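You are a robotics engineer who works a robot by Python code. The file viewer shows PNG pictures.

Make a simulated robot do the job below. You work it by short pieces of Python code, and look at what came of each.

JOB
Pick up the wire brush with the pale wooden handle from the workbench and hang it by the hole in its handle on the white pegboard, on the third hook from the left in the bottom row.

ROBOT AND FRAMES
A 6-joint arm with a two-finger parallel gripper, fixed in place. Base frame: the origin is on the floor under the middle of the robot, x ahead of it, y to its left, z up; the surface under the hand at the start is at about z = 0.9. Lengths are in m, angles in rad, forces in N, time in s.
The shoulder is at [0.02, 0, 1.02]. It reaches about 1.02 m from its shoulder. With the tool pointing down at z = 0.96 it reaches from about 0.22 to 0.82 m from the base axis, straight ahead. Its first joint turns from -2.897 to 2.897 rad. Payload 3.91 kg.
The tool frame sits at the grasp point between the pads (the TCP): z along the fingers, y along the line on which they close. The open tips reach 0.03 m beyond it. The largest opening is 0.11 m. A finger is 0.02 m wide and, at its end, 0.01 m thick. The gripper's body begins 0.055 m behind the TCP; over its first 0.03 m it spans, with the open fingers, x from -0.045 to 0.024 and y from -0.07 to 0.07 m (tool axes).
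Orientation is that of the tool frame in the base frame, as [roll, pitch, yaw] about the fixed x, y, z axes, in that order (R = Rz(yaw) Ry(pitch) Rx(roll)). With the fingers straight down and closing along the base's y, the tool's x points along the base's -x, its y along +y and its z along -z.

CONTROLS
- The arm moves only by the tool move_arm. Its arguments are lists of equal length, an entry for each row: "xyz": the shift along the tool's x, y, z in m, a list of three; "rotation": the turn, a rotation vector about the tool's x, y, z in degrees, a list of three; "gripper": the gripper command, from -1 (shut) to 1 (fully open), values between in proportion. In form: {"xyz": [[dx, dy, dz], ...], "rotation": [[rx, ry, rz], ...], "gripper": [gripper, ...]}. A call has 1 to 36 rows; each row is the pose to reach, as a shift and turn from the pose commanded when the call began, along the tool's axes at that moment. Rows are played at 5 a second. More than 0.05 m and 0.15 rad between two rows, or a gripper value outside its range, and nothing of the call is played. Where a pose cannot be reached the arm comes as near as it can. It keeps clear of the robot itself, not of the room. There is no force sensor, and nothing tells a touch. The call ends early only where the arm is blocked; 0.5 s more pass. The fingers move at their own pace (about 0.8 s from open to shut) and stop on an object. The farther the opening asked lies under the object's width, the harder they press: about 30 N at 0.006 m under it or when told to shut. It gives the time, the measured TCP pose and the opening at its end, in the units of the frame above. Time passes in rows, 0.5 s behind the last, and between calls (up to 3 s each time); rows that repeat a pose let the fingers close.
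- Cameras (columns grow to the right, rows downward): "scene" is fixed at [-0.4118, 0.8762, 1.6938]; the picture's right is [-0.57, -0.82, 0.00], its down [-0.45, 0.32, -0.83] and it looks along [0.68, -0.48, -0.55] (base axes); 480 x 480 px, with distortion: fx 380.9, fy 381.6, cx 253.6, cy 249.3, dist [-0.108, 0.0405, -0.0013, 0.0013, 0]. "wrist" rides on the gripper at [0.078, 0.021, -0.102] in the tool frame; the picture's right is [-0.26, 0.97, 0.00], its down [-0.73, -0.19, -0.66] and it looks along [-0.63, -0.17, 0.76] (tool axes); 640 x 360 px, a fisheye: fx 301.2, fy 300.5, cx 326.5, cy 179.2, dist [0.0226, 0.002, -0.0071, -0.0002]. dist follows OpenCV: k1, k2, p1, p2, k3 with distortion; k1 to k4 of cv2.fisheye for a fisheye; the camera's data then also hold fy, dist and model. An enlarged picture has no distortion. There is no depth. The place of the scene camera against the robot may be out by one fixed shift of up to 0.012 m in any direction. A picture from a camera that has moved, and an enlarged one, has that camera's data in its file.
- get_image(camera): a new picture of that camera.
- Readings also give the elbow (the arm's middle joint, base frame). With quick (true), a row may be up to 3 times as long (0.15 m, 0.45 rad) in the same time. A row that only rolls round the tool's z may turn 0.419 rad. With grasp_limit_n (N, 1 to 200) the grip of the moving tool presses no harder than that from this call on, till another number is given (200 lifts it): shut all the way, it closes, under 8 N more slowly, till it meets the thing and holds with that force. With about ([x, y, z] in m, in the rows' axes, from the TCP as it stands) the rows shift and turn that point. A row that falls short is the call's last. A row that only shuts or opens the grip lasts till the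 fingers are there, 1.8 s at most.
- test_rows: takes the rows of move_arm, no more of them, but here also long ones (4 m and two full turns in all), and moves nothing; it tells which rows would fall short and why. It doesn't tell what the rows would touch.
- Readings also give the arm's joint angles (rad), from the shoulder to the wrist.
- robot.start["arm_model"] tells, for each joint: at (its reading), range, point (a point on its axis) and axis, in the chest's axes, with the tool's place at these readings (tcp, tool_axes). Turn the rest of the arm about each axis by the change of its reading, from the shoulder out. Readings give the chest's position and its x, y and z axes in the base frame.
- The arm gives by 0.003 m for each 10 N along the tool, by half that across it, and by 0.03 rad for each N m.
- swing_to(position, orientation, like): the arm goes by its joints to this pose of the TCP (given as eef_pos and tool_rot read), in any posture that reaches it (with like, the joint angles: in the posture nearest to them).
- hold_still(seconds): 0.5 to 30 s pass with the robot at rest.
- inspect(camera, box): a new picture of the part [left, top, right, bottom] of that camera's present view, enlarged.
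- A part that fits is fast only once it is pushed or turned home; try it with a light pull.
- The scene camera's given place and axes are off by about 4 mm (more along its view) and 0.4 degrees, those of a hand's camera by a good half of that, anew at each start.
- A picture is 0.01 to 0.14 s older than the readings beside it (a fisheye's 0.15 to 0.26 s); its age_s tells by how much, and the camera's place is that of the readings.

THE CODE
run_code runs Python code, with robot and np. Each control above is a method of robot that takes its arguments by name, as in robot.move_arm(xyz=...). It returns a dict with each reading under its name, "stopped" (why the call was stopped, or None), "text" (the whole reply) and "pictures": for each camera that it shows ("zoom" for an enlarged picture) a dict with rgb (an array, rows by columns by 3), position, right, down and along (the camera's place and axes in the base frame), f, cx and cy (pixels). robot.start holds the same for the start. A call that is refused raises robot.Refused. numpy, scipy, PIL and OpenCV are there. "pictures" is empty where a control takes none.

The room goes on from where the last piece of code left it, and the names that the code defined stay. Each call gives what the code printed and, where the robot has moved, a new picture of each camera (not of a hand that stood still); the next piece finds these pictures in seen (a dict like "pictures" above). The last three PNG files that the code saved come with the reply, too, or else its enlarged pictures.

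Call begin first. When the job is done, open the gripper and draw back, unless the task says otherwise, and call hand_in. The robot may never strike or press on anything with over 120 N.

Request:
begin()

```text
The code runs in /workdir/runs/start0.
time_s: 0.0
eef_pos: [0.3222, 0.0573, 1.2755]
tool_rot: [-3.141, 0.0, 3.141]
grip_width: 0.11
joint angles: [-0.183, -0.147, 0.0, 1.518, 0.0, 1.77, 0.183]
elbow: [-0.0688, -0.0169, 1.4308]
chest position: [-0.0003, 0.0004, 1.0203]
chest axes: [[1.0, 0.0, 0.0], [0.0, 1.0, 0.0], [0.0, 0.0, 1.0]]
at 0 s; pictures: scene, wrist
```

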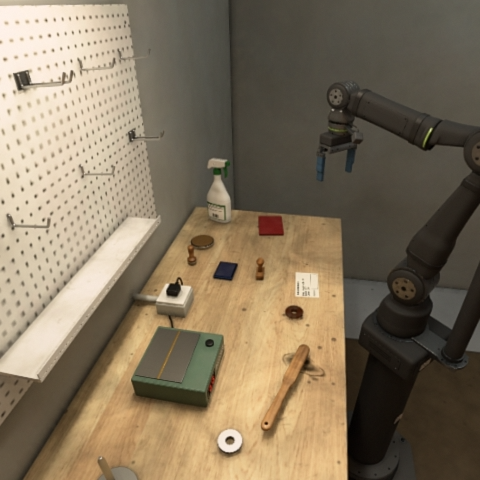

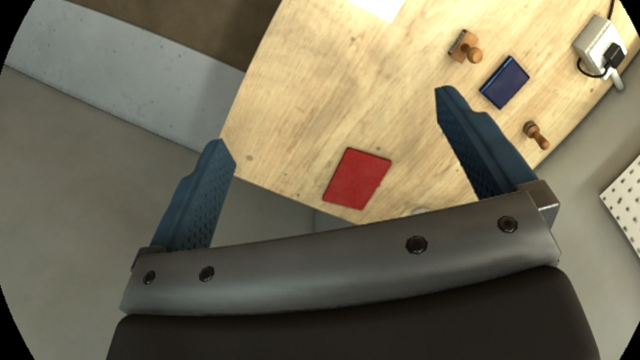

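```python
print(robot.start.keys())
for k,v in robot.start.items():
    if k!='pictures': print(k,v)
for c,p in robot.start['pictures'].items():
    print(c,{k:v for k,v in p.items() if k!='rgb'})
r=robot.inspect(camera='scene',box=[240,325,350,435])
print({k:v for k,v in r['pictures']['zoom'].items() if k!='rgb'}, r['pictures']['zoom']['rgb'].shape)
r=robot.inspect(camera='scene',box=[0,20,240,260])
r=robot.inspect(camera='scene',box=[100,100,180,180])
```

```text
dict_keys(['stopped', 'text', 'time_s', 'eef_pos', 'tool_rot', 'grip_width', 'joint angles', 'elbow', 'chest position', 'chest axes', 'pictures', 'arm_model'])
stopped None
text time_s: 0.0
eef_pos: [0.3222, 0.0573, 1.2755]
tool_rot: [-3.141, 0.0, 3.141]
grip_width: 0.11
joint angles: [-0.183, -0.147, 0.0, 1.518, 0.0, 1.77, 0.183]
elbow: [-0.0688, -0.0169, 1.4308]
chest position: [-0.0003, 0.0004, 1.0203]
chest axes: [[1.0, 0.0, 0.0], [0.0, 1.0, 0.0], [0.0, 0.0, 1.0]]
time_s 0.0
eef_pos [0.3222, 0.0573, 1.2755]
tool_rot [-3.141, 0.0, 3.141]
grip_width 0.11
joint angles [-0.183, -0.147, 0.0, 1.518, 0.0, 1.77, 0.183]
elbow [-0.0688, -0.0169, 1.4308]
chest position [-0.0003, 0.0004, 1.0203]
chest axes [[1.0, 0.0, 0.0], [0.0, 1.0, 0.0], [0.0, 0.0, 1.0]]
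arm_model {'at': [-0.18326, -0.14608, 0.0, 1.51791, 0.0, 1.76976, 0.18326], 'range': [[-2.86234, 2.86234], [-1.46608, 2.05949], [0.0, 0.0], [0.03491, 2.6529], [-2.86234, 2.86234], [-2.00713, 2.00713], [-3.00197, 3.00197]], 'point': [[0.02, 0.0, -0.17], [0.02, 0.0, 0.0], [0.002, -0.0033, 0.1247], [-0.0693, -0.0165, 0.4112], [0.0599, 0.0074, 0.4071], [0.3221, 0.056, 0.4608], [0.3221, 0.056, 0.3908]], 'axis': [[0.0, 0.0, -1.0], [-0.1822, 0.9833, 0.0], [0.0, 0.0, 0.0], [-0.1822, 0.9833, 0.0], [0.9639, 0.1786, 0.1977], [-0.1822, 0.9833, 0.0], [0.0, 0.0, -1.0]], 'slides': [False, False, False, False, False, False, False], 'tcp': [0.3221, 0.056, 0.2558], 'tool_axes': [[-1.0, 0.0, 0.0], [0.0, 1.0, 0.0], [0.0, 0.0, -1.0]]}
scene {'position': array([-0.4118,  0.8762,  1.6938]), 'right': array([-0.5708, -0.8211,  0.    ]), 'down': array([-0.4536,  0.3153, -0.8336]), 'along': array([ 0.6844, -0.4758, -0.5524]), 'f': 380.9, 'cx': 253.6, 'cy': 249.3, 'fy': 381.6, 'dist': array([-0.108 ,  0.0405, -0.0013,  0.0013,  0.    ]), 'model': 'radial', 'age_s': 0.048}
wrist {'position': array([0.2436, 0.0761, 1.3788]), 'right': array([2.567e-01, 9.665e-01, 3.000e-04]), 'down': array([ 0.7295, -0.194 ,  0.6559]), 'along': array([ 0.6339, -0.1681, -0.7549]), 'f': 301.2, 'cx': 326.5, 'cy': 179.2, 'fy': 300.5, 'dist': array([ 0.0226,  0.002 , -0.0071, -0.0002]), 'model': 'fisheye', 'age_s': 0.237}
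{'position': array([-0.4118,  0.8762,  1.6938]), 'right': array([-0.5708, -0.8211,  0.    ]), 'down': array([-0.4536,  0.3153, -0.8336]), 'along': array([ 0.6844, -0.4758, -0.5524]), 'f': 1582.6, 'cx': 62.9, 'cy': -315.7, 'age_s': 0.048} (480, 480, 3)
at 0 s; pictures: 002_zoom.png, 003_zoom.png, 004_zoom.png
```

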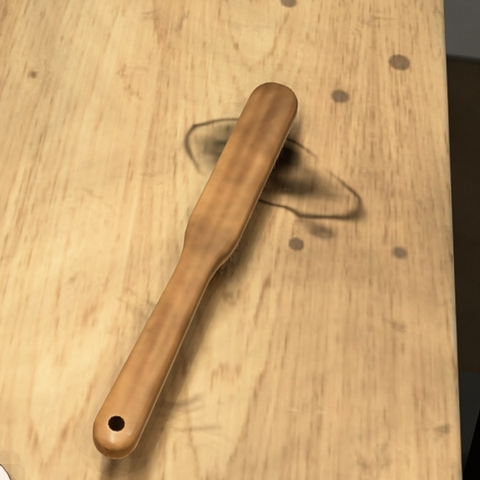

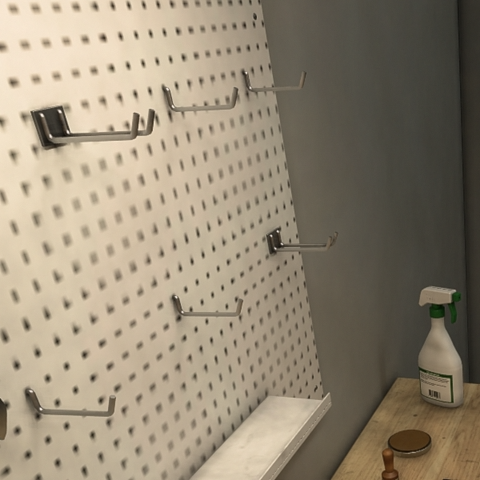

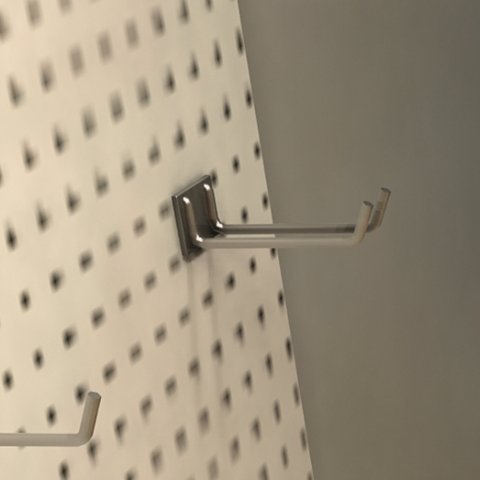

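```python
import cv2
from scipy.spatial.transform import Rotation as Rot
from PIL import Image
np.set_printoptions(precision=4,suppress=True)
def ray(p,u,v):
    fy=p.get('fy',p['f'])
    K=np.array([[p['f'],0,p['cx']],[0,fy,p['cy']],[0,0,1.]])
    pt=np.array([[[u,v]]],float)
    m=p.get('model')
    if m=='fisheye':
        xd=(u-p['cx'])/p['f']; yd=(v-p['cy'])/fy
        td=np.hypot(xd,yd); k=p['dist']; t=td
        for i in range(20):
            t=td/(1+k[0]*t**2+k[1]*t**4+k[2]*t**6+k[3]*t**8)
        s=np.sin(t)/max(td,1e-9)
        d=np.array([xd*s,yd*s,np.cos(t)])
    elif m=='radial':
        x,y=cv2.undistortPoints(pt,K,np.array(p['dist']))[0,0]; d=np.array([x,y,1])
    else:
        d=np.array([(u-p['cx'])/p['f'],(v-p['cy'])/fy,1])
    d=d[0]*p['right']+d[1]*p['down']+d[2]*p['along']
    return np.array(p['position']),d/np.linalg.norm(d)
def proj(p,X):
    X=np.atleast_2d(X)-p['position']
    c=np.stack([X@p['right'],X@p['down'],X@p['along']],1)
    fy=p.get('fy',p['f']); m=p.get('model')
    if m=='fisheye':
        r=np.hypot(c[:,0],c[:,1]); t=np.arctan2(r,c[:,2]); k=p['dist']
        td=t*(1+k[0]*t**2+k[1]*t**4+k[2]*t**6+k[3]*t**8)
        return np.stack([p['cx']+p['f']*td*c[:,0]/r,p['cy']+fy*td*c[:,1]/r],1)
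    x=c[:,0]/c[:,2]; y=c[:,1]/c[:,2]
    if m=='radial':
        k1,k2,p1,p2,k3=p['dist']; r2=x*x+y*y; f=1+k1*r2+k2*r2*r2+k3*r2**3
        x,y=x*f+2*p1*x*y+p2*(r2+2*x*x), y*f+p1*(r2+2*y*y)+2*p2*x*y
    return np.stack([p['cx']+p['f']*x,p['cy']+fy*y],1)
def onz(p,u,v,z):
    o,d=ray(p,u,v); return o+d*(z-o[2])/d[2]
def tri(rays):
    A=np.zeros((3,3));b=np.zeros(3)
    for o,d in rays:
        M=np.eye(3)-np.outer(d,d);A+=M;b+=M@o
    X=np.linalg.solve(A,b)
    return X,[float(np.linalg.norm(np.cross(X-o,d))) for o,d in rays]
S0=robot.start['pictures']['scene'];W0=robot.start['pictures']['wrist']
for n,(u,v) in dict(hole=(266,423),head=(304,348),c1=(341,218),c2=(196,208),e=(347,478),e2=(25,478),card=(307,285),red=(270,225)).items():
    print(n,onz(S0,u,v,0.9))
print(tri([ray(S0,270.5,225.5),ray(W0,357,178)]))
print(tri([ray(S0,226,270),ray(W0,504,81)]))
for u,v in [(10,218),(48,222),(81,170),(113,170),(133,135),(163,132),(160,217),(40,378)]:
    print((u,v),ray(S0,u,v)[1])
```

```text
hole [-0.0287  0.5759  0.9   ]
head [0.093  0.3577 0.9   ]
c1 [ 0.5566 -0.258   0.9   ]
c2 [0.9981 0.2139 0.9   ]
e [-0.2236  0.5156  0.9   ]
e2 [0.143 1.062 0.9  ]
card [0.2951 0.1693 0.9   ]
red [0.6831 0.0316 0.9   ]
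(array([0.6672, 0.0347, 0.9005]), [0.007063228539897785, 0.0070632285398978464])
(array([0.5016, 0.3504, 0.9061]), [0.007594712490451406, 0.007594712490451475])
(10, 218) [ 0.916   0.0383 -0.3994]
(48, 222) [ 0.903  -0.0358 -0.4281]
(81, 170) [ 0.9318 -0.143  -0.3336]
(113, 170) [ 0.9138 -0.2142 -0.3452]
(133, 135) [ 0.9205 -0.2802 -0.2722]
(163, 132) [ 0.8967 -0.3494 -0.2718]
(160, 217) [ 0.8363 -0.2895 -0.4657]
(40, 378) [ 0.7088  0.0973 -0.6987]
at 0 s; pictures: none, as the robot has not moved
```

```python
AM=robot.start['arm_model']; CH=np.array([0,0,1.02])
JP=np.array(AM['point']);JA=np.array(AM['axis']);Q0=np.array(AM['at']);JR=np.array(AM['range'])
def fk(q,pts=False):
    R=np.eye(3);t=np.zeros(3);P=[]
    for i in range(7):
        P.append(R@JP[i]+t+CH)
        if i==2: continue
        ax=JA[i]/np.linalg.norm(JA[i])
        Ri=Rot.from_rotvec(ax*(q[i]-Q0[i])).as_matrix()
        ti=JP[i]-Ri@JP[i]
        t=R@ti+t;R=R@Ri
    p=R@np.array(AM['tcp'])+t+CH; Rt=R@np.array(AM['tool_axes']).T
    return (p,Rt,np.array(P)) if pts else (p,Rt)
from scipy.optimize import least_squares
IDX=[0,1,3,4,5,6]
def ik(p,R,q0,bounded=True):
    def f(x):
        q=np.zeros(7);q[IDX]=x
        pp,RR=fk(q)
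        return np.r_[pp-p,0.3*Rot.from_matrix(RR@R.T).as_rotvec()]
    x0=np.array(q0)[IDX]
    if bounded:
        s=least_squares(f,np.clip(x0,JR[IDX,0]+1e-3,JR[IDX,1]-1e-3),bounds=(JR[IDX,0],JR[IDX,1]))
    else: s=least_squares(f,x0)
    q=np.zeros(7);q[IDX]=s.x
    return q,np.linalg.norm(s.fun)
Z=np.array([0,0,1.])
A_=np.array([np.cos(np.pi/4),np.sin(np.pi/4),0]);L_=np.cross(Z,A_)
B=np.stack([A_,L_,Z],1)   # bench->base
def b2w(a,l,z): return B@np.array([a,l,z])
def w2b(p): return np.array(p)@B
def Rxz(x,z):
    z=np.array(z,float);z/=np.linalg.norm(z);x=np.array(x,float);x-=z*(x@z);x/=np.linalg.norm(x)
    return np.stack([x,np.cross(z,x),z],1)
def pose(r): return np.array(r['eef_pos']),Rot.from_euler('xyz',r['tool_rot']).as_matrix()
class St: pass
st=St(); st.p,st.R=pose(robot.start); st.g=1.0; st.last=robot.start
def mkrows(path,g=None,ds=0.03,da=0.1,hold=0):
    ps=[];p0,R0=st.p,st.R
    for p1,R1 in path:
        rv=Rot.from_matrix(R0.T@R1).as_rotvec()
        n=max(1,int(np.ceil(max(np.linalg.norm(p1-p0)/ds,np.linalg.norm(rv)/da)-1e-9)))
        for i in range(1,n+1):
            ps.append((p0+(p1-p0)*i/n,R0@Rot.from_rotvec(rv*i/n).as_matrix()))
        p0,R0=p1,R1
    ps+= [ps[-1]]*hold
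    return ps
def rel(ps,g):
    return dict(xyz=[(st.R.T@(p-st.p)).tolist() for p,R in ps],rotation=[np.degrees(Rot.from_matrix(st.R.T@R).as_rotvec()).tolist() for p,R in ps],gripper=[float(g)]*len(ps))
def report(r):
    p,R=pose(r)
    print('t',r['time_s'],'bench pos',w2b(p),'err mm',w2b(p-st.p)*1e3,'rot err deg',np.degrees(w2b(Rot.from_matrix(R@st.R.T).as_rotvec())),'grip',r['grip_width'],'q',r['joint angles'],'stopped',r['stopped'])
def go(path,g=None,ds=0.03,da=0.1,hold=1,quiet=False,**kw):
    if g is None: g=st.g
    ps=mkrows(path,g,ds,da,hold)
    while ps:
        c,ps=ps[:36],ps[36:]
        r=robot.move_arm(**rel(c,g),**kw)
        st.g=g;st.last=r
        st.p,st.R=c[-1]
        if r['stopped']:
            print('STOPPED',r['text']); report(r); st.p,st.R=pose(r); raise RuntimeError('stopped')
    if not quiet: report(r)
    return r
def test(path,ds=0.06,da=0.2):
    ps=mkrows(path,st.g,ds,da)
    return robot.test_rows(**rel(ps,st.g))['text']
def tiltR(deg,az=0):
    # camera-below family: deg = pitch of tool z below horizontal, az = heading from wall normal (left +)
    h=Rot.from_rotvec(Z*np.radians(az)).apply(A_);t=np.radians(deg)
    return Rxz(-h*np.sin(t)-Z*np.cos(t),h*np.cos(t)-Z*np.sin(t))
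P1=b2w(0.45,0.22,1.48);R1=tiltR(30,15)
print(ik(P1,R1,Q0)); print(test([(P1,R1)]))
```

```text
(array([-1.4041, -0.0471,  0.    ,  1.1749, -0.3617,  1.0254,  0.3781]), np.float64(9.505756507299075e-14))
would fall short: row 1, 2, 3, 4, 5, 6, 7, 8, 9 (row 1: the arm would meet the robot's body; short by 0.043 m and 0.14 rad; another posture of the arm reaches the last pose)
at 0 s; pictures: scene, wrist
```

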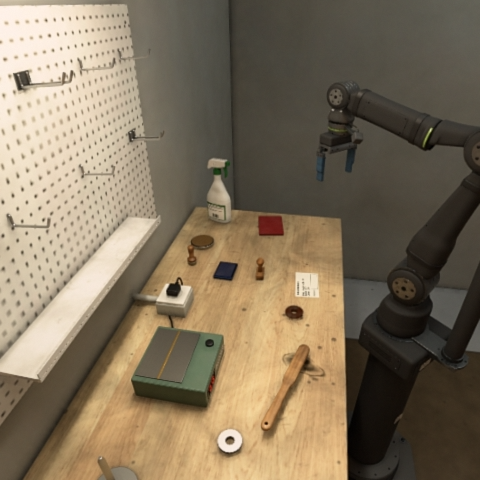

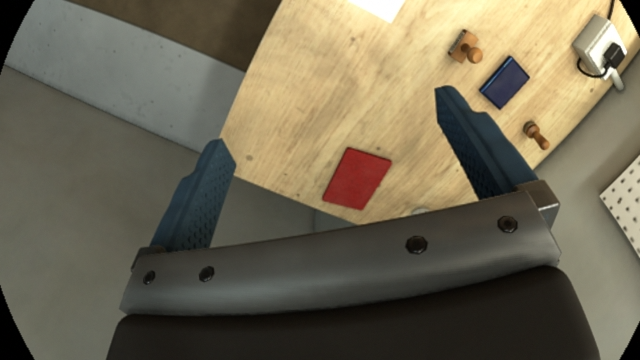

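```python
print(w2b(st.p))
Pa=np.array([0.43,0.10,1.29]);Ra=st.R
Pb=b2w(0.48,0.0,1.35);Rb=tiltR(70,0)
P1=b2w(0.52,0.22,1.45);R1=tiltR(30,15)
for P,R in [(Pa,Ra),(Pb,Rb),(P1,R1)]:
    q,e=ik(P,R,Q0);print(q,e,fk(q,True)[2][3])
print(test([(Pa,Ra),(Pb,Rb),(P1,R1)]))
```

```text
[ 0.2683 -0.1873  1.2755]
[-0.2395  0.1298  0.      1.2294 -0.0006  1.7825  0.24  ] 7.0551677302953574e-09 [0.0439 0.0059 1.4404]
[-0.8211  0.0901  0.      1.1496 -0.0122  1.553   0.0338] 9.897086697984338e-10 [0.0254 0.0058 1.441 ]
[-1.2981  0.0673  0.      1.1471 -0.2752  0.9125  0.2985] 1.6558694743157034e-10 [ 0.0195 -0.0016  1.4411]
every row is in reach
at 0 s; pictures: scene, wrist
```

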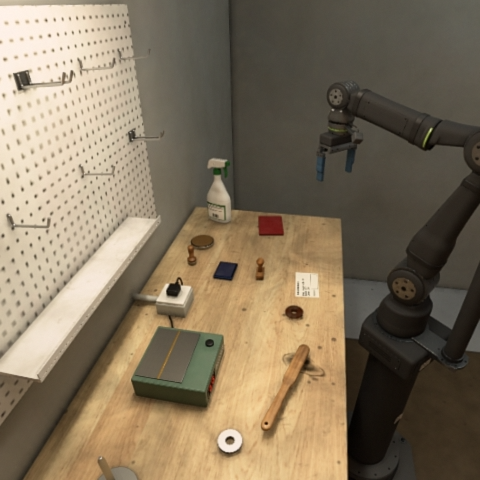

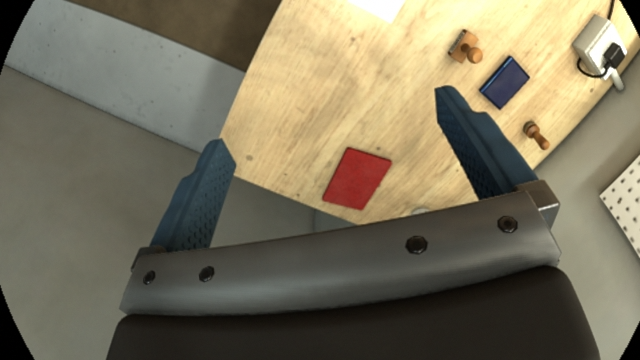

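```python
r=go([(Pa,Ra),(Pb,Rb),(P1,R1)],hold=2)
V={}
def snap(name,cam='wrist'):
    V[name]=robot.get_image(camera=cam)['pictures'][cam]; return V[name]
def save(p,name,rot=False,scale=1):
    im=p['rgb'] if isinstance(p,dict) else p
    if rot: im=im[::-1,::-1]
    if scale!=1: im=cv2.resize(im,None,fx=scale,fy=scale,interpolation=cv2.INTER_CUBIC)
    Image.fromarray(np.ascontiguousarray(im)).save(name+'.png')
snap('w1'); save(V['w1'],'w1',True,2)
```

```text
t 5.0 bench pos [0.5189 0.2192 1.4516] err mm [-1.125  -0.7969  1.6   ] rot err deg [ 0.2232 -0.107   0.0063] grip 0.11 q [-1.3, 0.065, 0.0, 1.148, -0.276, 0.913, 0.302] stopped None
at 5 s; pictures: scene, wrist, w1.png
```

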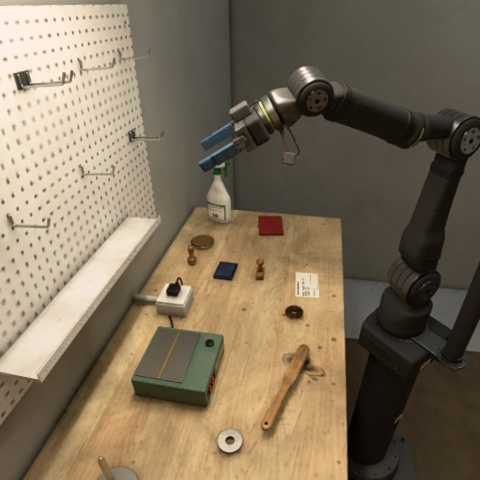

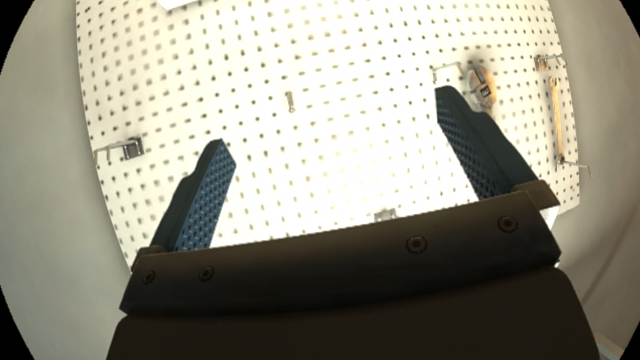

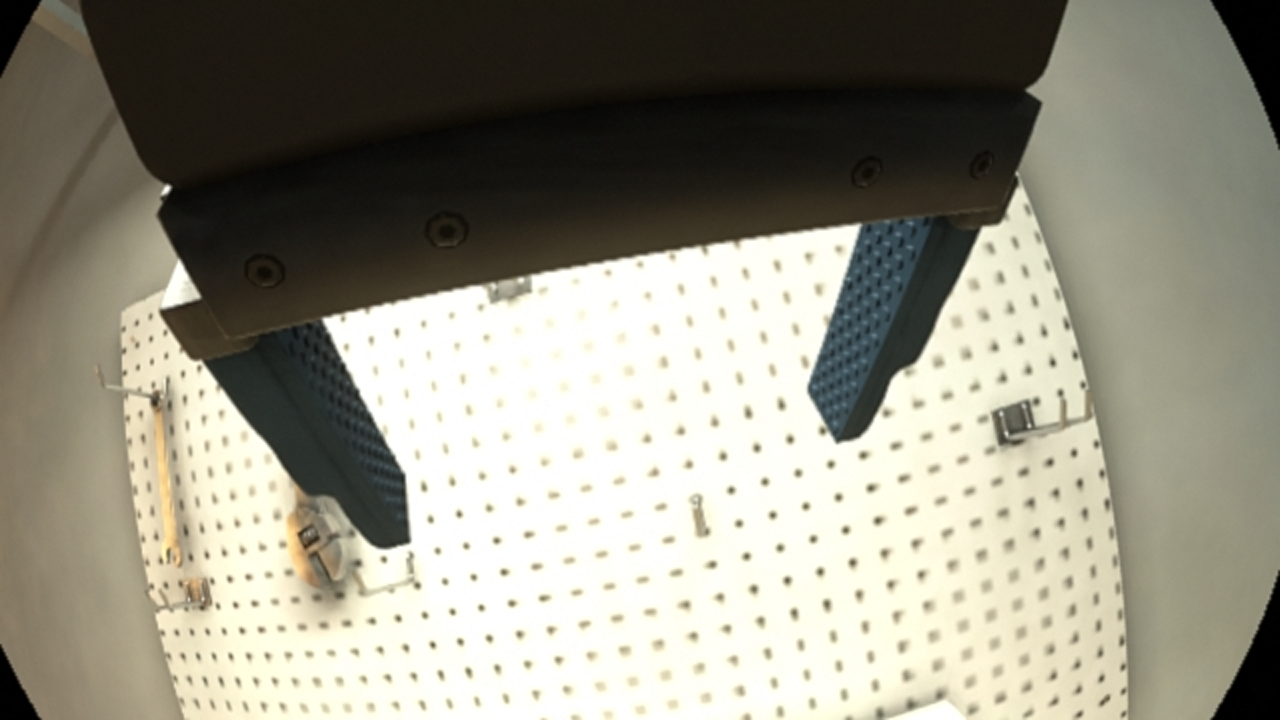

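```python
P2=b2w(0.50,0.50,1.55);R2=tiltR(20,15)
print(test([(P2,R2)]))
r=go([(P2,R2)],hold=2)
snap('w2'); save(V['w2'],'w2',True,2)
```

```text
every row is in reach
t 7.4 bench pos [0.4994 0.4995 1.5491] err mm [-0.6412 -0.4998 -0.9   ] rot err deg [ 0.1523  0.0834 -0.0305] grip 0.11 q [-1.784, 0.681, 0.0, 0.131, -0.716, 1.299, 0.534] stopped None
at 7 s; pictures: scene, wrist, w2.png
```

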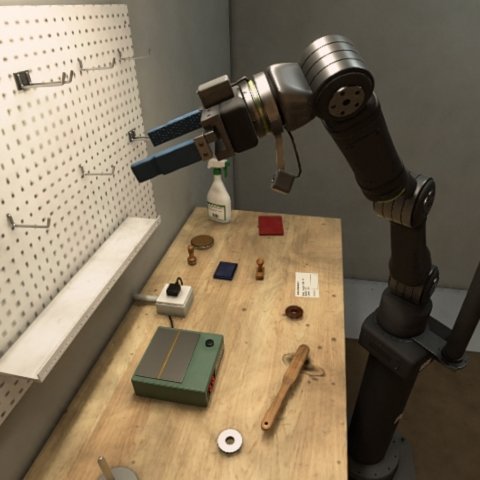

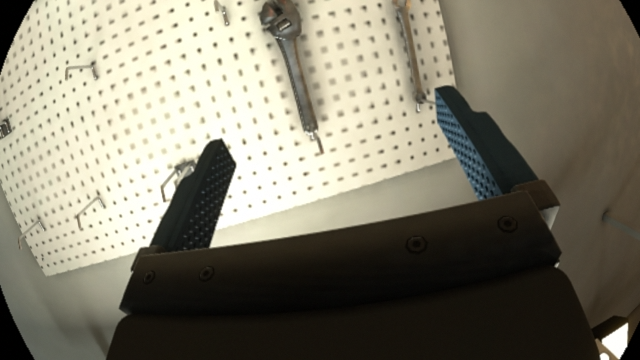

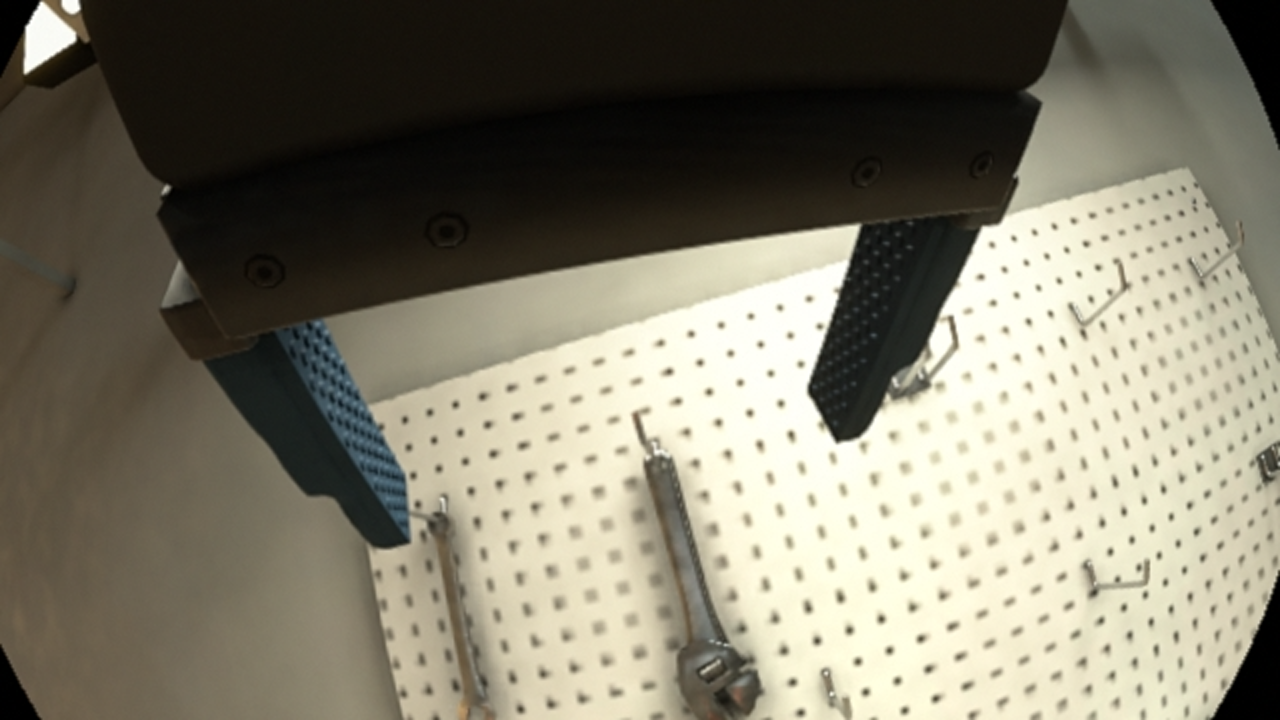

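```python
P3=b2w(0.48,0.50,1.33);R3=tiltR(45,15)
print(test([(P3,R3)]))
r=go([(P3,R3)],hold=2)
snap('w3'); save(V['w3'],'w3',True,2)
```

```text
every row is in reach
t 9.7 bench pos [0.4789 0.5008 1.3321] err mm [-1.1473  0.773   2.1   ] rot err deg [ 0.0565  0.0386 -0.2566] grip 0.11 q [-1.759, 0.524, 0.0, 0.777, -0.513, 1.239, 0.733] stopped None
at 10 s; pictures: scene, wrist, w3.png
```

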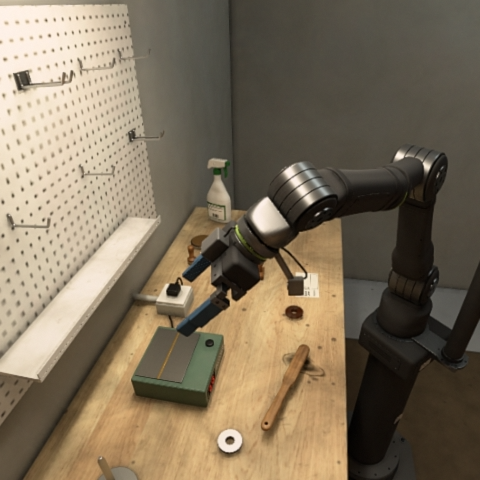

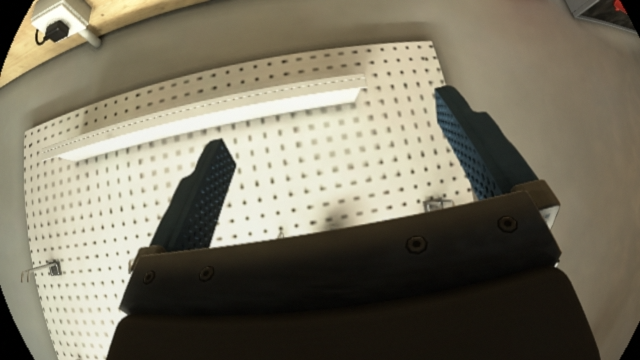

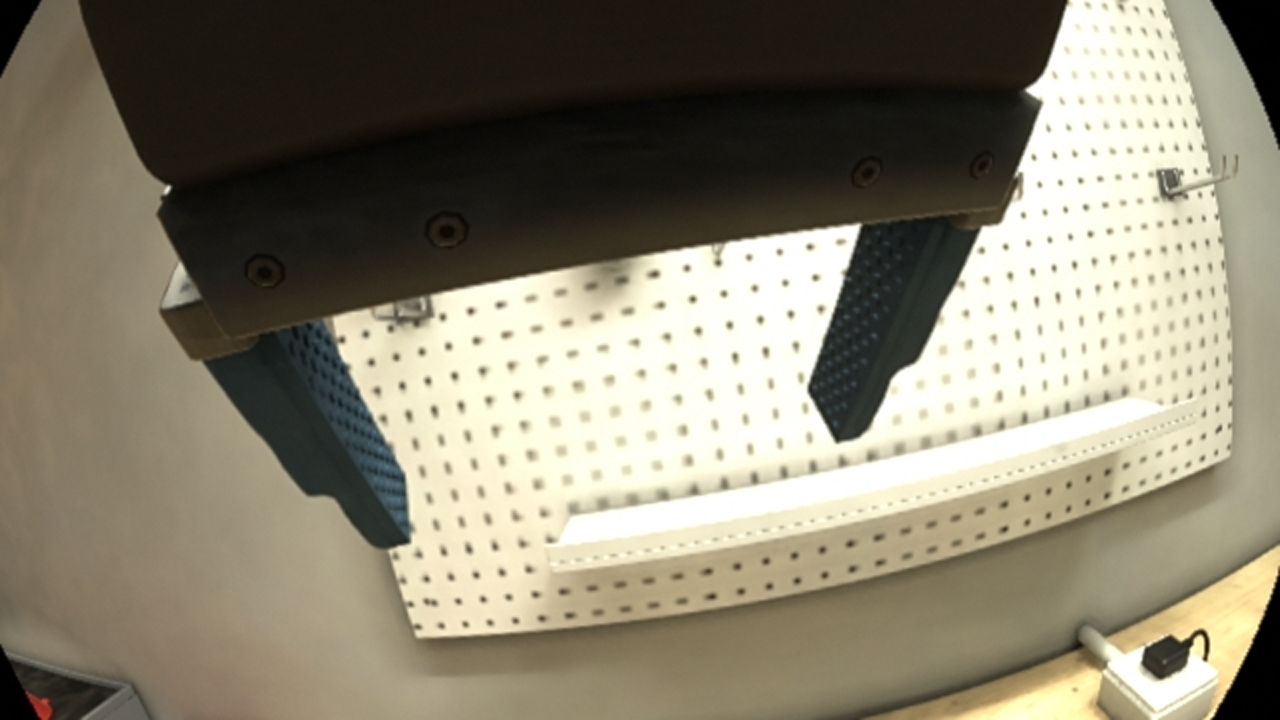

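```python
def rr(p,x,y,s=2): return ray(p,639-((x+0.5)/s-0.5),359-((y+0.5)/s-0.5))
def T(n,*rays):
    X,e=tri(rays);print(n,w2b(X),np.array(e)*1e3);return X
T('h3 top',rr(V['w1'],698,497),rr(V['w2'],1089,564))
T('h3 tip',rr(V['w1'],699,505),rr(V['w2'],1147,562))
T('h3 bend',rr(V['w1'],703,533),rr(V['w2'],1146,583))
T('h4 plate',rr(V['w1'],1012,421),rr(V['w3'],1170,182))
T('shelf back r',rr(V['w1'],945,702),rr(V['w3'],1133,398))
T('h2 top',rr(V['w1'],411,555),rr(V['w2'],827,671))
T('h1 plate',rr(V['w1'],197,592),rr(V['w3'],415,308))
def ona(o_d,a):
    o,d=o_d; return w2b(o+d*(a-o@A_)/(d@A_))
for n,x,y in [('t4 base',1083,322),('t5 base',1202,275),('t3',910,385)]:
    print(n,ona(rr(V['w2'],x,y),0.84))
z=robot.inspect(camera='scene',box=[58,130,138,210])
```

```text
h3 top [0.816  0.2188 1.4013] [1.6568 1.6568]
h3 tip [0.74   0.2176 1.4018] [2.2487 2.2487]
h3 bend [0.7458 0.219  1.3856] [1.1227 1.1227]
h4 plate [ 0.817  -0.0278  1.39  ] [3.2254 3.2254]
shelf back r [0.8117 0.07   1.1939] [4.8179 4.8179]
h2 top [0.8157 0.4431 1.4017] [0.8264 0.8264]
h1 plate [0.8192 0.6978 1.3881] [5.4458 5.4458]
t4 base [0.84   0.1227 1.5877]
t5 base [ 0.84   -0.0636  1.5871]
t3 [0.84   0.3097 1.5869]
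at 10 s; pictures: 020_zoom.png
```

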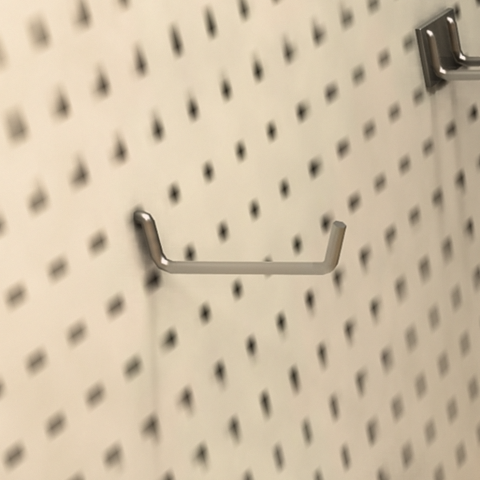

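```python
for n,x,y in [('shelf back r',1133,398),('shelf back l',572,516),('board bl',416,637),('board br',1231,457)]:
    print(n,ona(rr(V['w3'],x,y),0.82))
print(ona(rr(V['w1'],945,702),0.82))
for u,v in [(133,217),(2,361)]: print(ona(ray(S0,u,v),0.82))
T('shelf front r',rr(V['w3'],1195,400),ray(S0,160,216))
T('shelf front l',rr(V['w3'],549,547),ray(S0,38,376))
z=robot.inspect(camera='scene',box=[0,180,200,420])
z=robot.inspect(camera='wrist',box=[240,40,400,130]); save(z['pictures']['zoom'],'z1',True)
z=robot.inspect(camera='wrist',box=[10,110,170,200]); save(z['pictures']['zoom'],'z2',True)
```

```text
shelf back r [0.82   0.0586 1.1863]
shelf back l [0.82   0.5995 1.1879]
board bl [0.82   0.778  1.0822]
board br [ 0.82   -0.1126  1.0824]
[0.82   0.0695 1.1946]
[0.82   0.0659 1.1921]
[0.82   0.5873 1.198 ]
shelf front r [0.7483 0.0427 1.191 ] [1.7303 1.7303]
shelf front l [0.7391 0.601  1.1959] [1.2379 1.2379]
at 10 s; pictures: z1.png, z2.png
```

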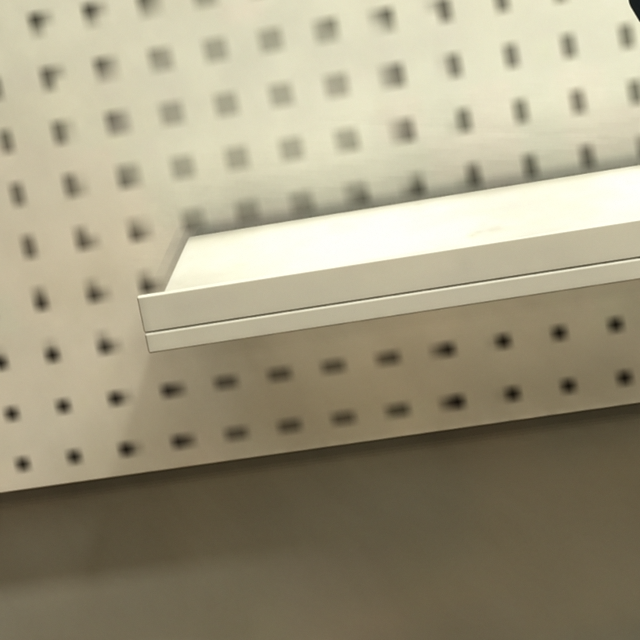

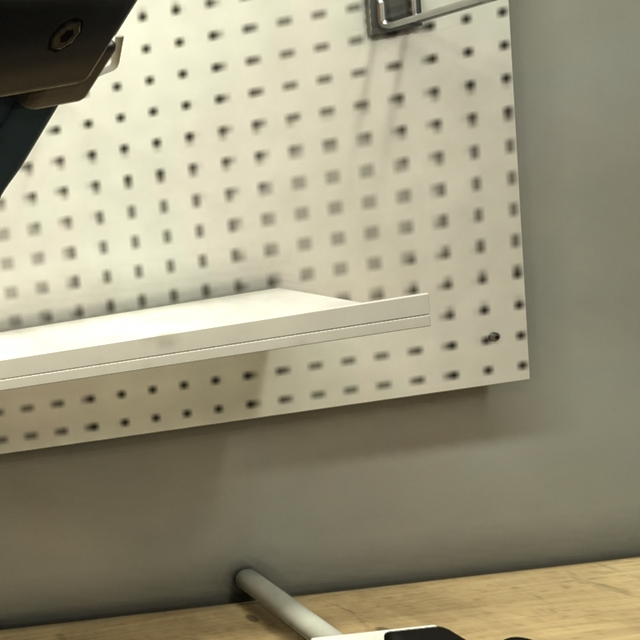

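```python
print(w2b([-0.036,0.5816,0.915]),w2b([0.068,0.384,0.94]))
P4=b2w(0.36,0.52,1.15);R4=tiltR(115,30)
print(ik(P4,R4,st.last['joint angles']))
print(test([(P4,R4)]))
r=go([(P4,R4)],hold=2)
snap('w4'); save(V['w4'],'w4',True,2)
```

```text
[0.3858 0.4367 0.915 ] [0.3196 0.2234 0.94  ]
(array([-1.7261,  0.8434,  0.    ,  0.6312,  0.197 ,  2.0071,  0.4756]), np.float64(0.021153924427547762))
would fall short: row 7 (row 7: joint 5 at its end (1 is at the shoulder); short by 0.029 m and 0.175 rad; no clear posture reaches the last pose from here; it does with the tool turned by [0.07, 0.227, -0.105] rad about the base axes)
t 12.6 bench pos [0.3753 0.516  1.1754] err mm [15.2616 -4.0242 25.4   ] rot err deg [ 4.0823 -9.1552 -2.0031] grip 0.11 q [-1.726, 0.838, 0.0, 0.534, 0.112, 2.011, 0.49] stopped None
at 13 s; pictures: scene, wrist, w4.png
```

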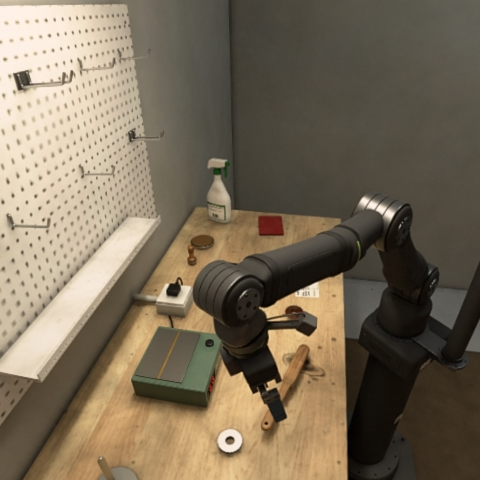

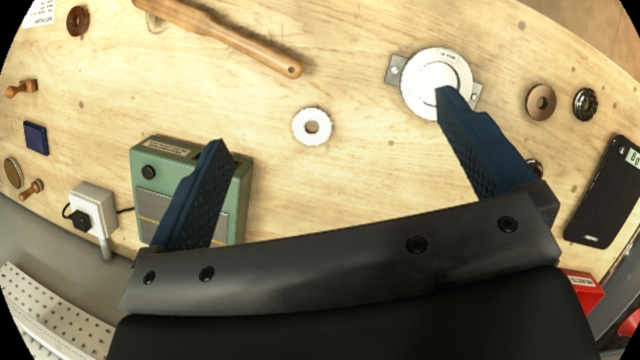

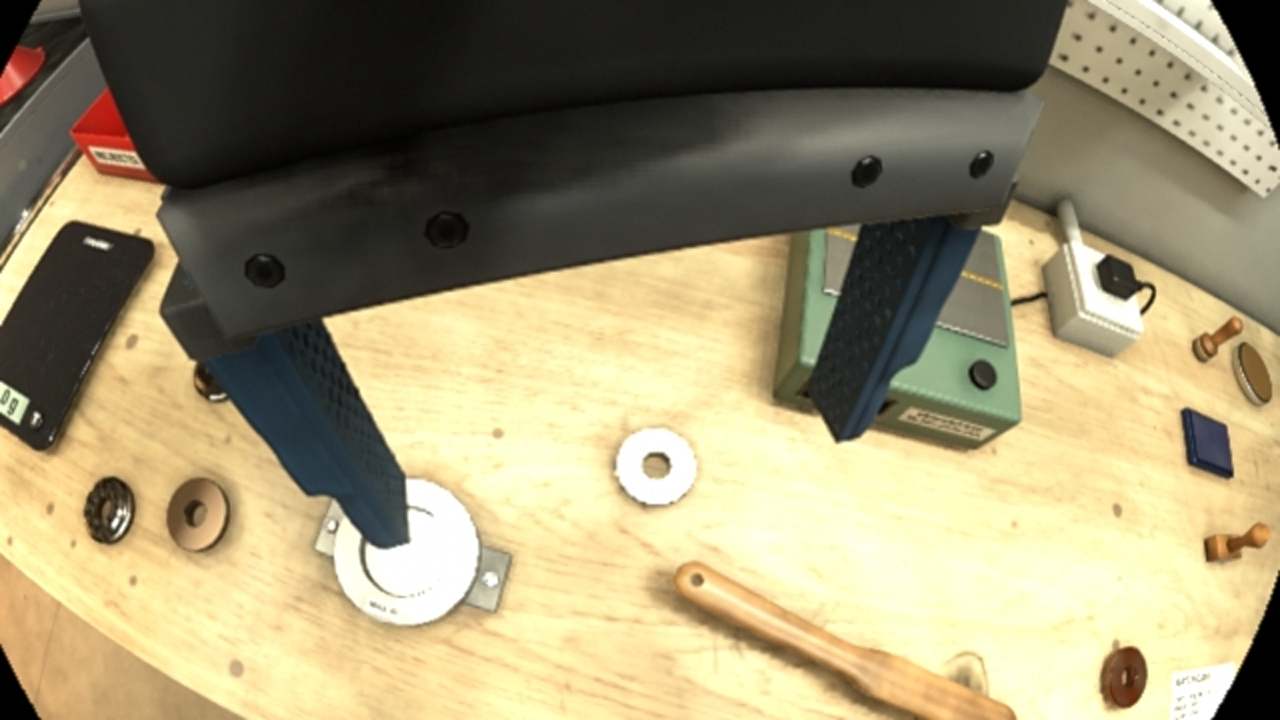

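```python
st.p,st.R=pose(st.last)
T('hole',rr(V['w4'],696,580),ray(S0,266.3,423))
P5=b2w(0.33,0.22,1.12);R5=tiltR(95,0)
print(ik(P5,R5,st.last['joint angles']))
P5=b2w(0.31,0.33,1.10);R5=tiltR(100,5)
print(ik(P5,R5,st.last['joint angles']))
t=test([(P5,R5)]);print(t)
if 'every row' in t:
    r=go([(P5,R5)],hold=2)
    snap('w5'); save(V['w5'],'w5',True,2)
```

```text
hole [0.3775 0.452  0.9379] [6.1233 6.1233]
(array([-1.3972,  0.1277,  0.    ,  1.6621,  0.0506,  1.4235,  0.6026]), np.float64(3.472118709909559e-11))
(array([-1.5942,  0.3099,  0.    ,  1.5088,  0.1157,  1.4553,  0.7006]), np.float64(3.102153726023486e-12))
every row is in reach
t 14.7 bench pos [0.3109 0.3307 1.0997] err mm [ 0.9149  0.7138 -0.3   ] rot err deg [-0.0672 -0.2665 -0.1031] grip 0.11 q [-1.595, 0.312, 0.0, 1.508, 0.112, 1.452, 0.703] stopped None
at 15 s; pictures: scene, wrist, w5.png
```

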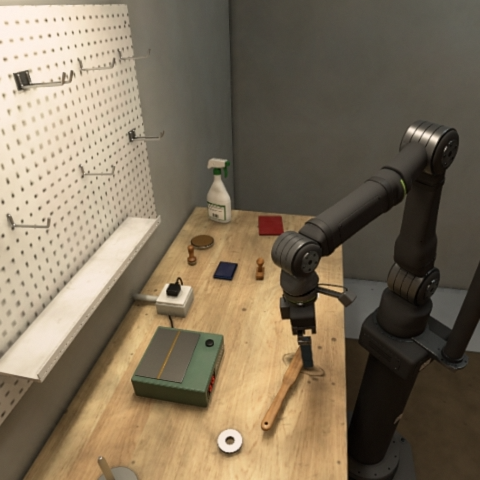

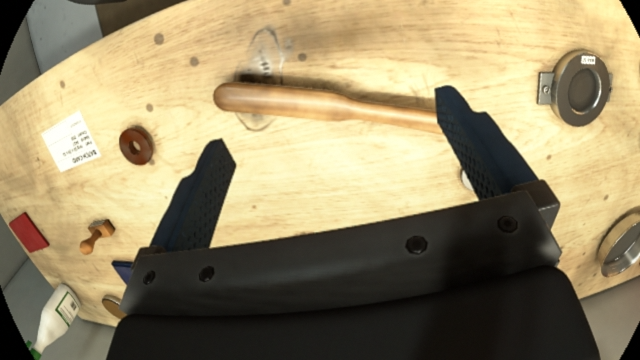

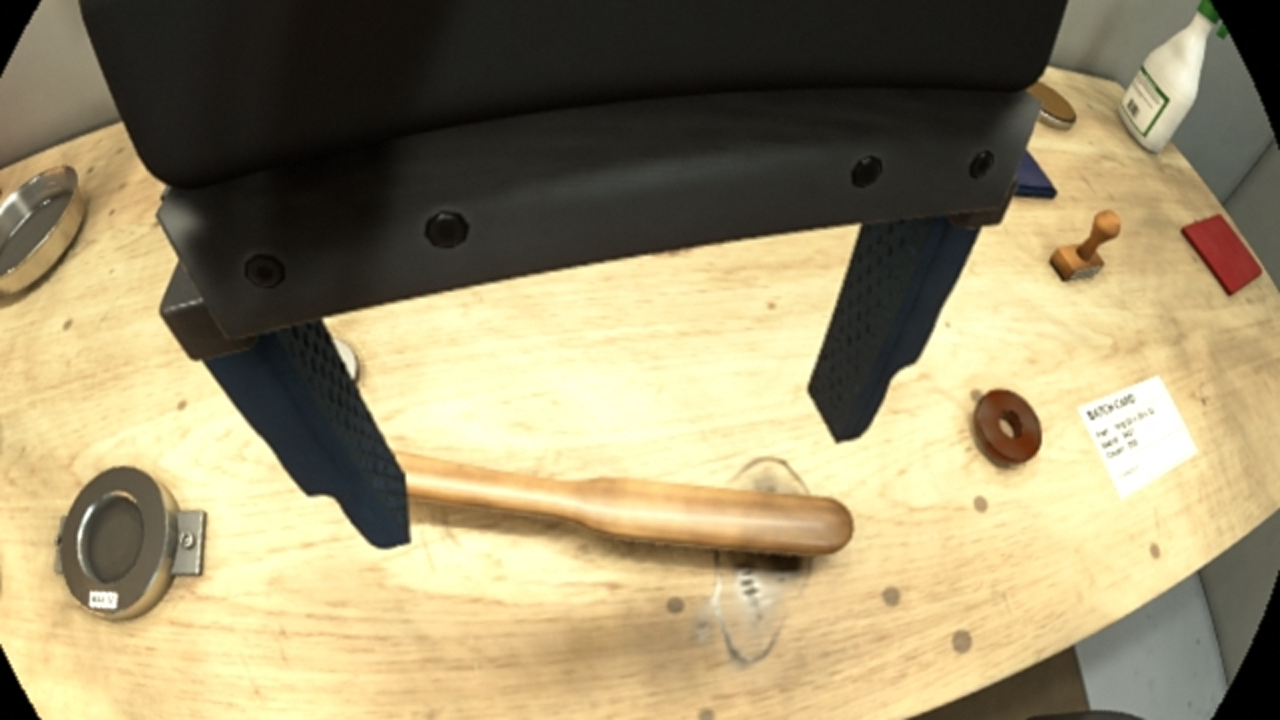

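```python
def insp(name,box,cam='wrist',rot=False):
    V[name]=robot.inspect(camera=cam,box=[int(round(b)) for b in box])['pictures']['zoom']; save(V[name],name,rot); return V[name]
def inspX(name,X,half=50,cam='wrist',rot=False):
    p=robot.get_image(camera=cam)['pictures'][cam]; V[name+'_full']=p
    u,v=proj(p,X)[0]; H,W=p['rgb'].shape[:2]
    u=np.clip(u,half,W-half);v=np.clip(v,half,H-half)
    return insp(name,[u-half,v-half,u+half,v+half],cam,rot)
P6=b2w(0.27,0.38,1.03);R6=tiltR(60,0)
print(ik(P6,R6,st.last['joint angles']))
t=test([(P6,R6)]);print(t)
if 'every row' in t:
    r=go([(P6,R6)],hold=2)
    snap('w6'); save(V['w6'],'w6',True,2)
```

```text
(array([-1.9852,  0.2868,  0.    ,  1.801 , -0.6124,  0.9451,  1.539 ]), np.float64(2.9720542811064836e-10))
every row is in reach
t 16.9 bench pos [0.2702 0.3801 1.0312] err mm [0.1855 0.0699 1.2   ] rot err deg [ 0.1782 -0.1948  0.1717] grip 0.11 q [-1.984, 0.283, 0.0, 1.805, -0.616, 0.941, 1.538] stopped None
at 17 s; pictures: scene, wrist, w6.png
```

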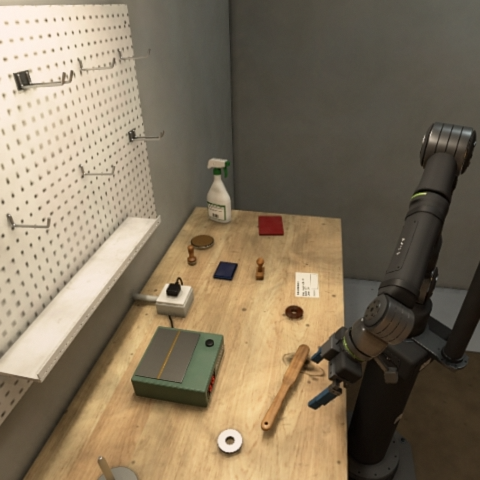

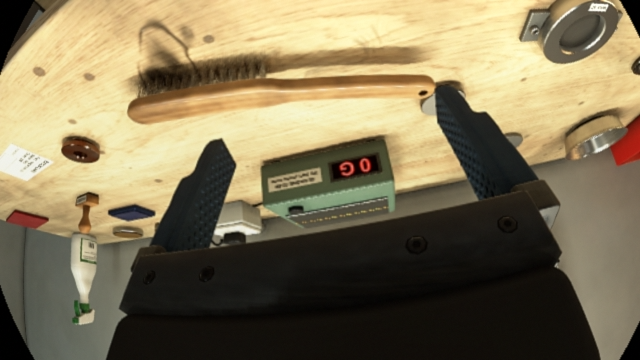

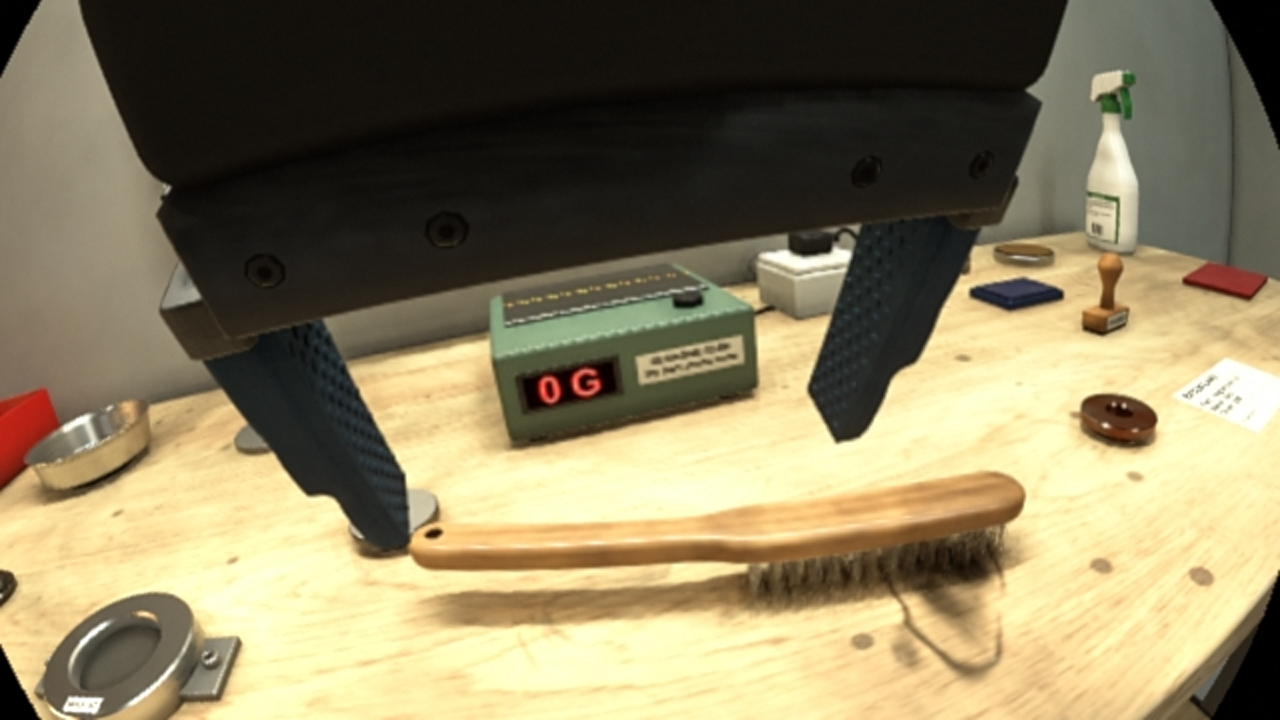

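```python
Xh=T('hole',rr(V['w4'],696,580),rr(V['w6'],433,534))
Xe=T('head end',rr(V['w5'],852,525),rr(V['w6'],1024,495))
T('handle end',rr(V['w4'],675,572),rr(V['w6'],411,549))
T('knot',rr(V['w5'],891,596),rr(V['w6'],1101,566))
T('knot2',rr(V['w5'],962,641),rr(V['w6'],1201,576))
print(np.linalg.norm(Xh-Xe))
insp('z6a',[360,45,450,135],rot=True);insp('z6b',[115,30,275,150],rot=True);insp('z6c',[250,40,400,130],rot=True);
```

```text
hole [0.3712 0.4532 0.9404] [0.4235 0.4235]
head end [0.3047 0.2029 0.9246] [0.3964 0.3964]
handle end [0.3741 0.4655 0.933 ] [0.2238 0.2238]
knot [0.2649 0.1807 0.8999] [0.7246 0.7246]
knot2 [0.2269 0.1443 0.9001] [0.8944 0.8944]
0.2594089286997172
at 17 s; pictures: z6a.png, z6b.png, z6c.png
```

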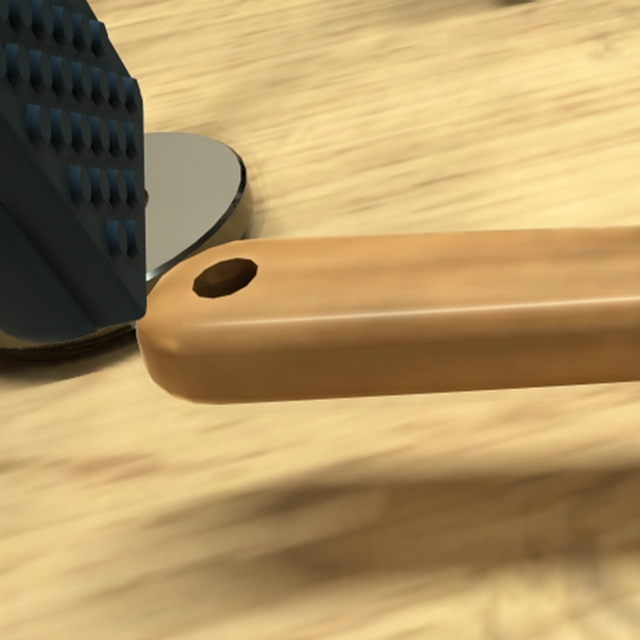

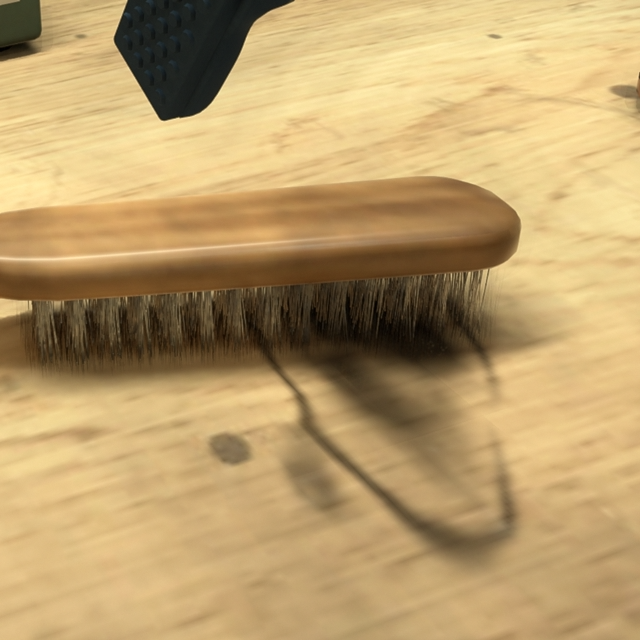

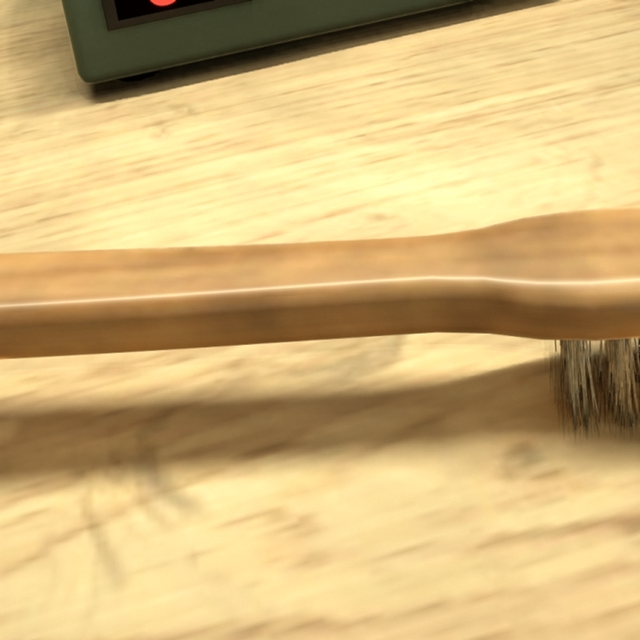

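```python
CAM=np.array([0.078,0.021,-0.102])
def toolpts(p,R,w=0.11):
    pts=[[x,y,0.03] for x in(-.01,.01) for y in(-w/2-.01,w/2+.01)]+[[x,y,z] for x in(-.045,.024) for y in(-.07,.07) for z in(-.055,-.085)]+[[.1,.021,-.1],[.1,.021,-.13]]
    return w2b(p+np.array(pts)@R.T)
def lookpose(X,az,el,dist,off=20):
    # camera looks at X with heading az, elevation el (down +), X about 'off' deg above picture centre
    R=tiltR(el+41-off,az)
    h=Rot.from_rotvec(Z*np.radians(az)).apply(A_);d=h*np.cos(np.radians(el))-Z*np.sin(np.radians(el))
    return X-d*dist-R@CAM,R
HK=b2w(0.76,0.218,1.39)
cands={'A':lookpose(HK,-40,5,0.24),'B':lookpose(HK,0,35,0.24),'C':lookpose(HK,55,5,0.26)}
for k,(P,R) in cands.items():
    tp=toolpts(P,R);print(k,w2b(P),'max a',tp[:,0].max(),ik(P,R,[-1.3,0.3,0,1.1,-0.3,0.9,0.3]))
Pu=b2w(0.45,0.36,1.25);Ru=tiltR(55,0)
print(test([(Pu,Ru),cands['A']]))
```

```text
A [0.6598 0.2747 1.4363] max a 0.7255671688762506 (array([-1.4649,  0.8908,  0.    ,  0.0349, -1.0955,  1.6911,  0.9115]), np.float64(0.0030395540702341482))
B [0.6851 0.197  1.4867] max a 0.7101722790136243 (array([-1.1494,  0.7305,  0.    ,  0.0349, -0.2066,  1.7274,  0.2566]), np.float64(0.0437246759297213))
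C [0.7008 0.0969 1.4381] max a 0.7720609256088058 (array([-0.7167,  0.5849,  0.    ,  0.5515,  0.9146,  1.3324, -0.9266]), np.float64(4.735424118509157e-10))
would fall short: row 10 (row 10: joint 3 at its end (1 is at the shoulder); short by 0.005 m and 0.017 rad; no clear posture reaches the last pose from here; it does with the tool turned by [0.227, 0.017, 0.471] rad about the base axes)
at 17 s; pictures: scene, wrist
```

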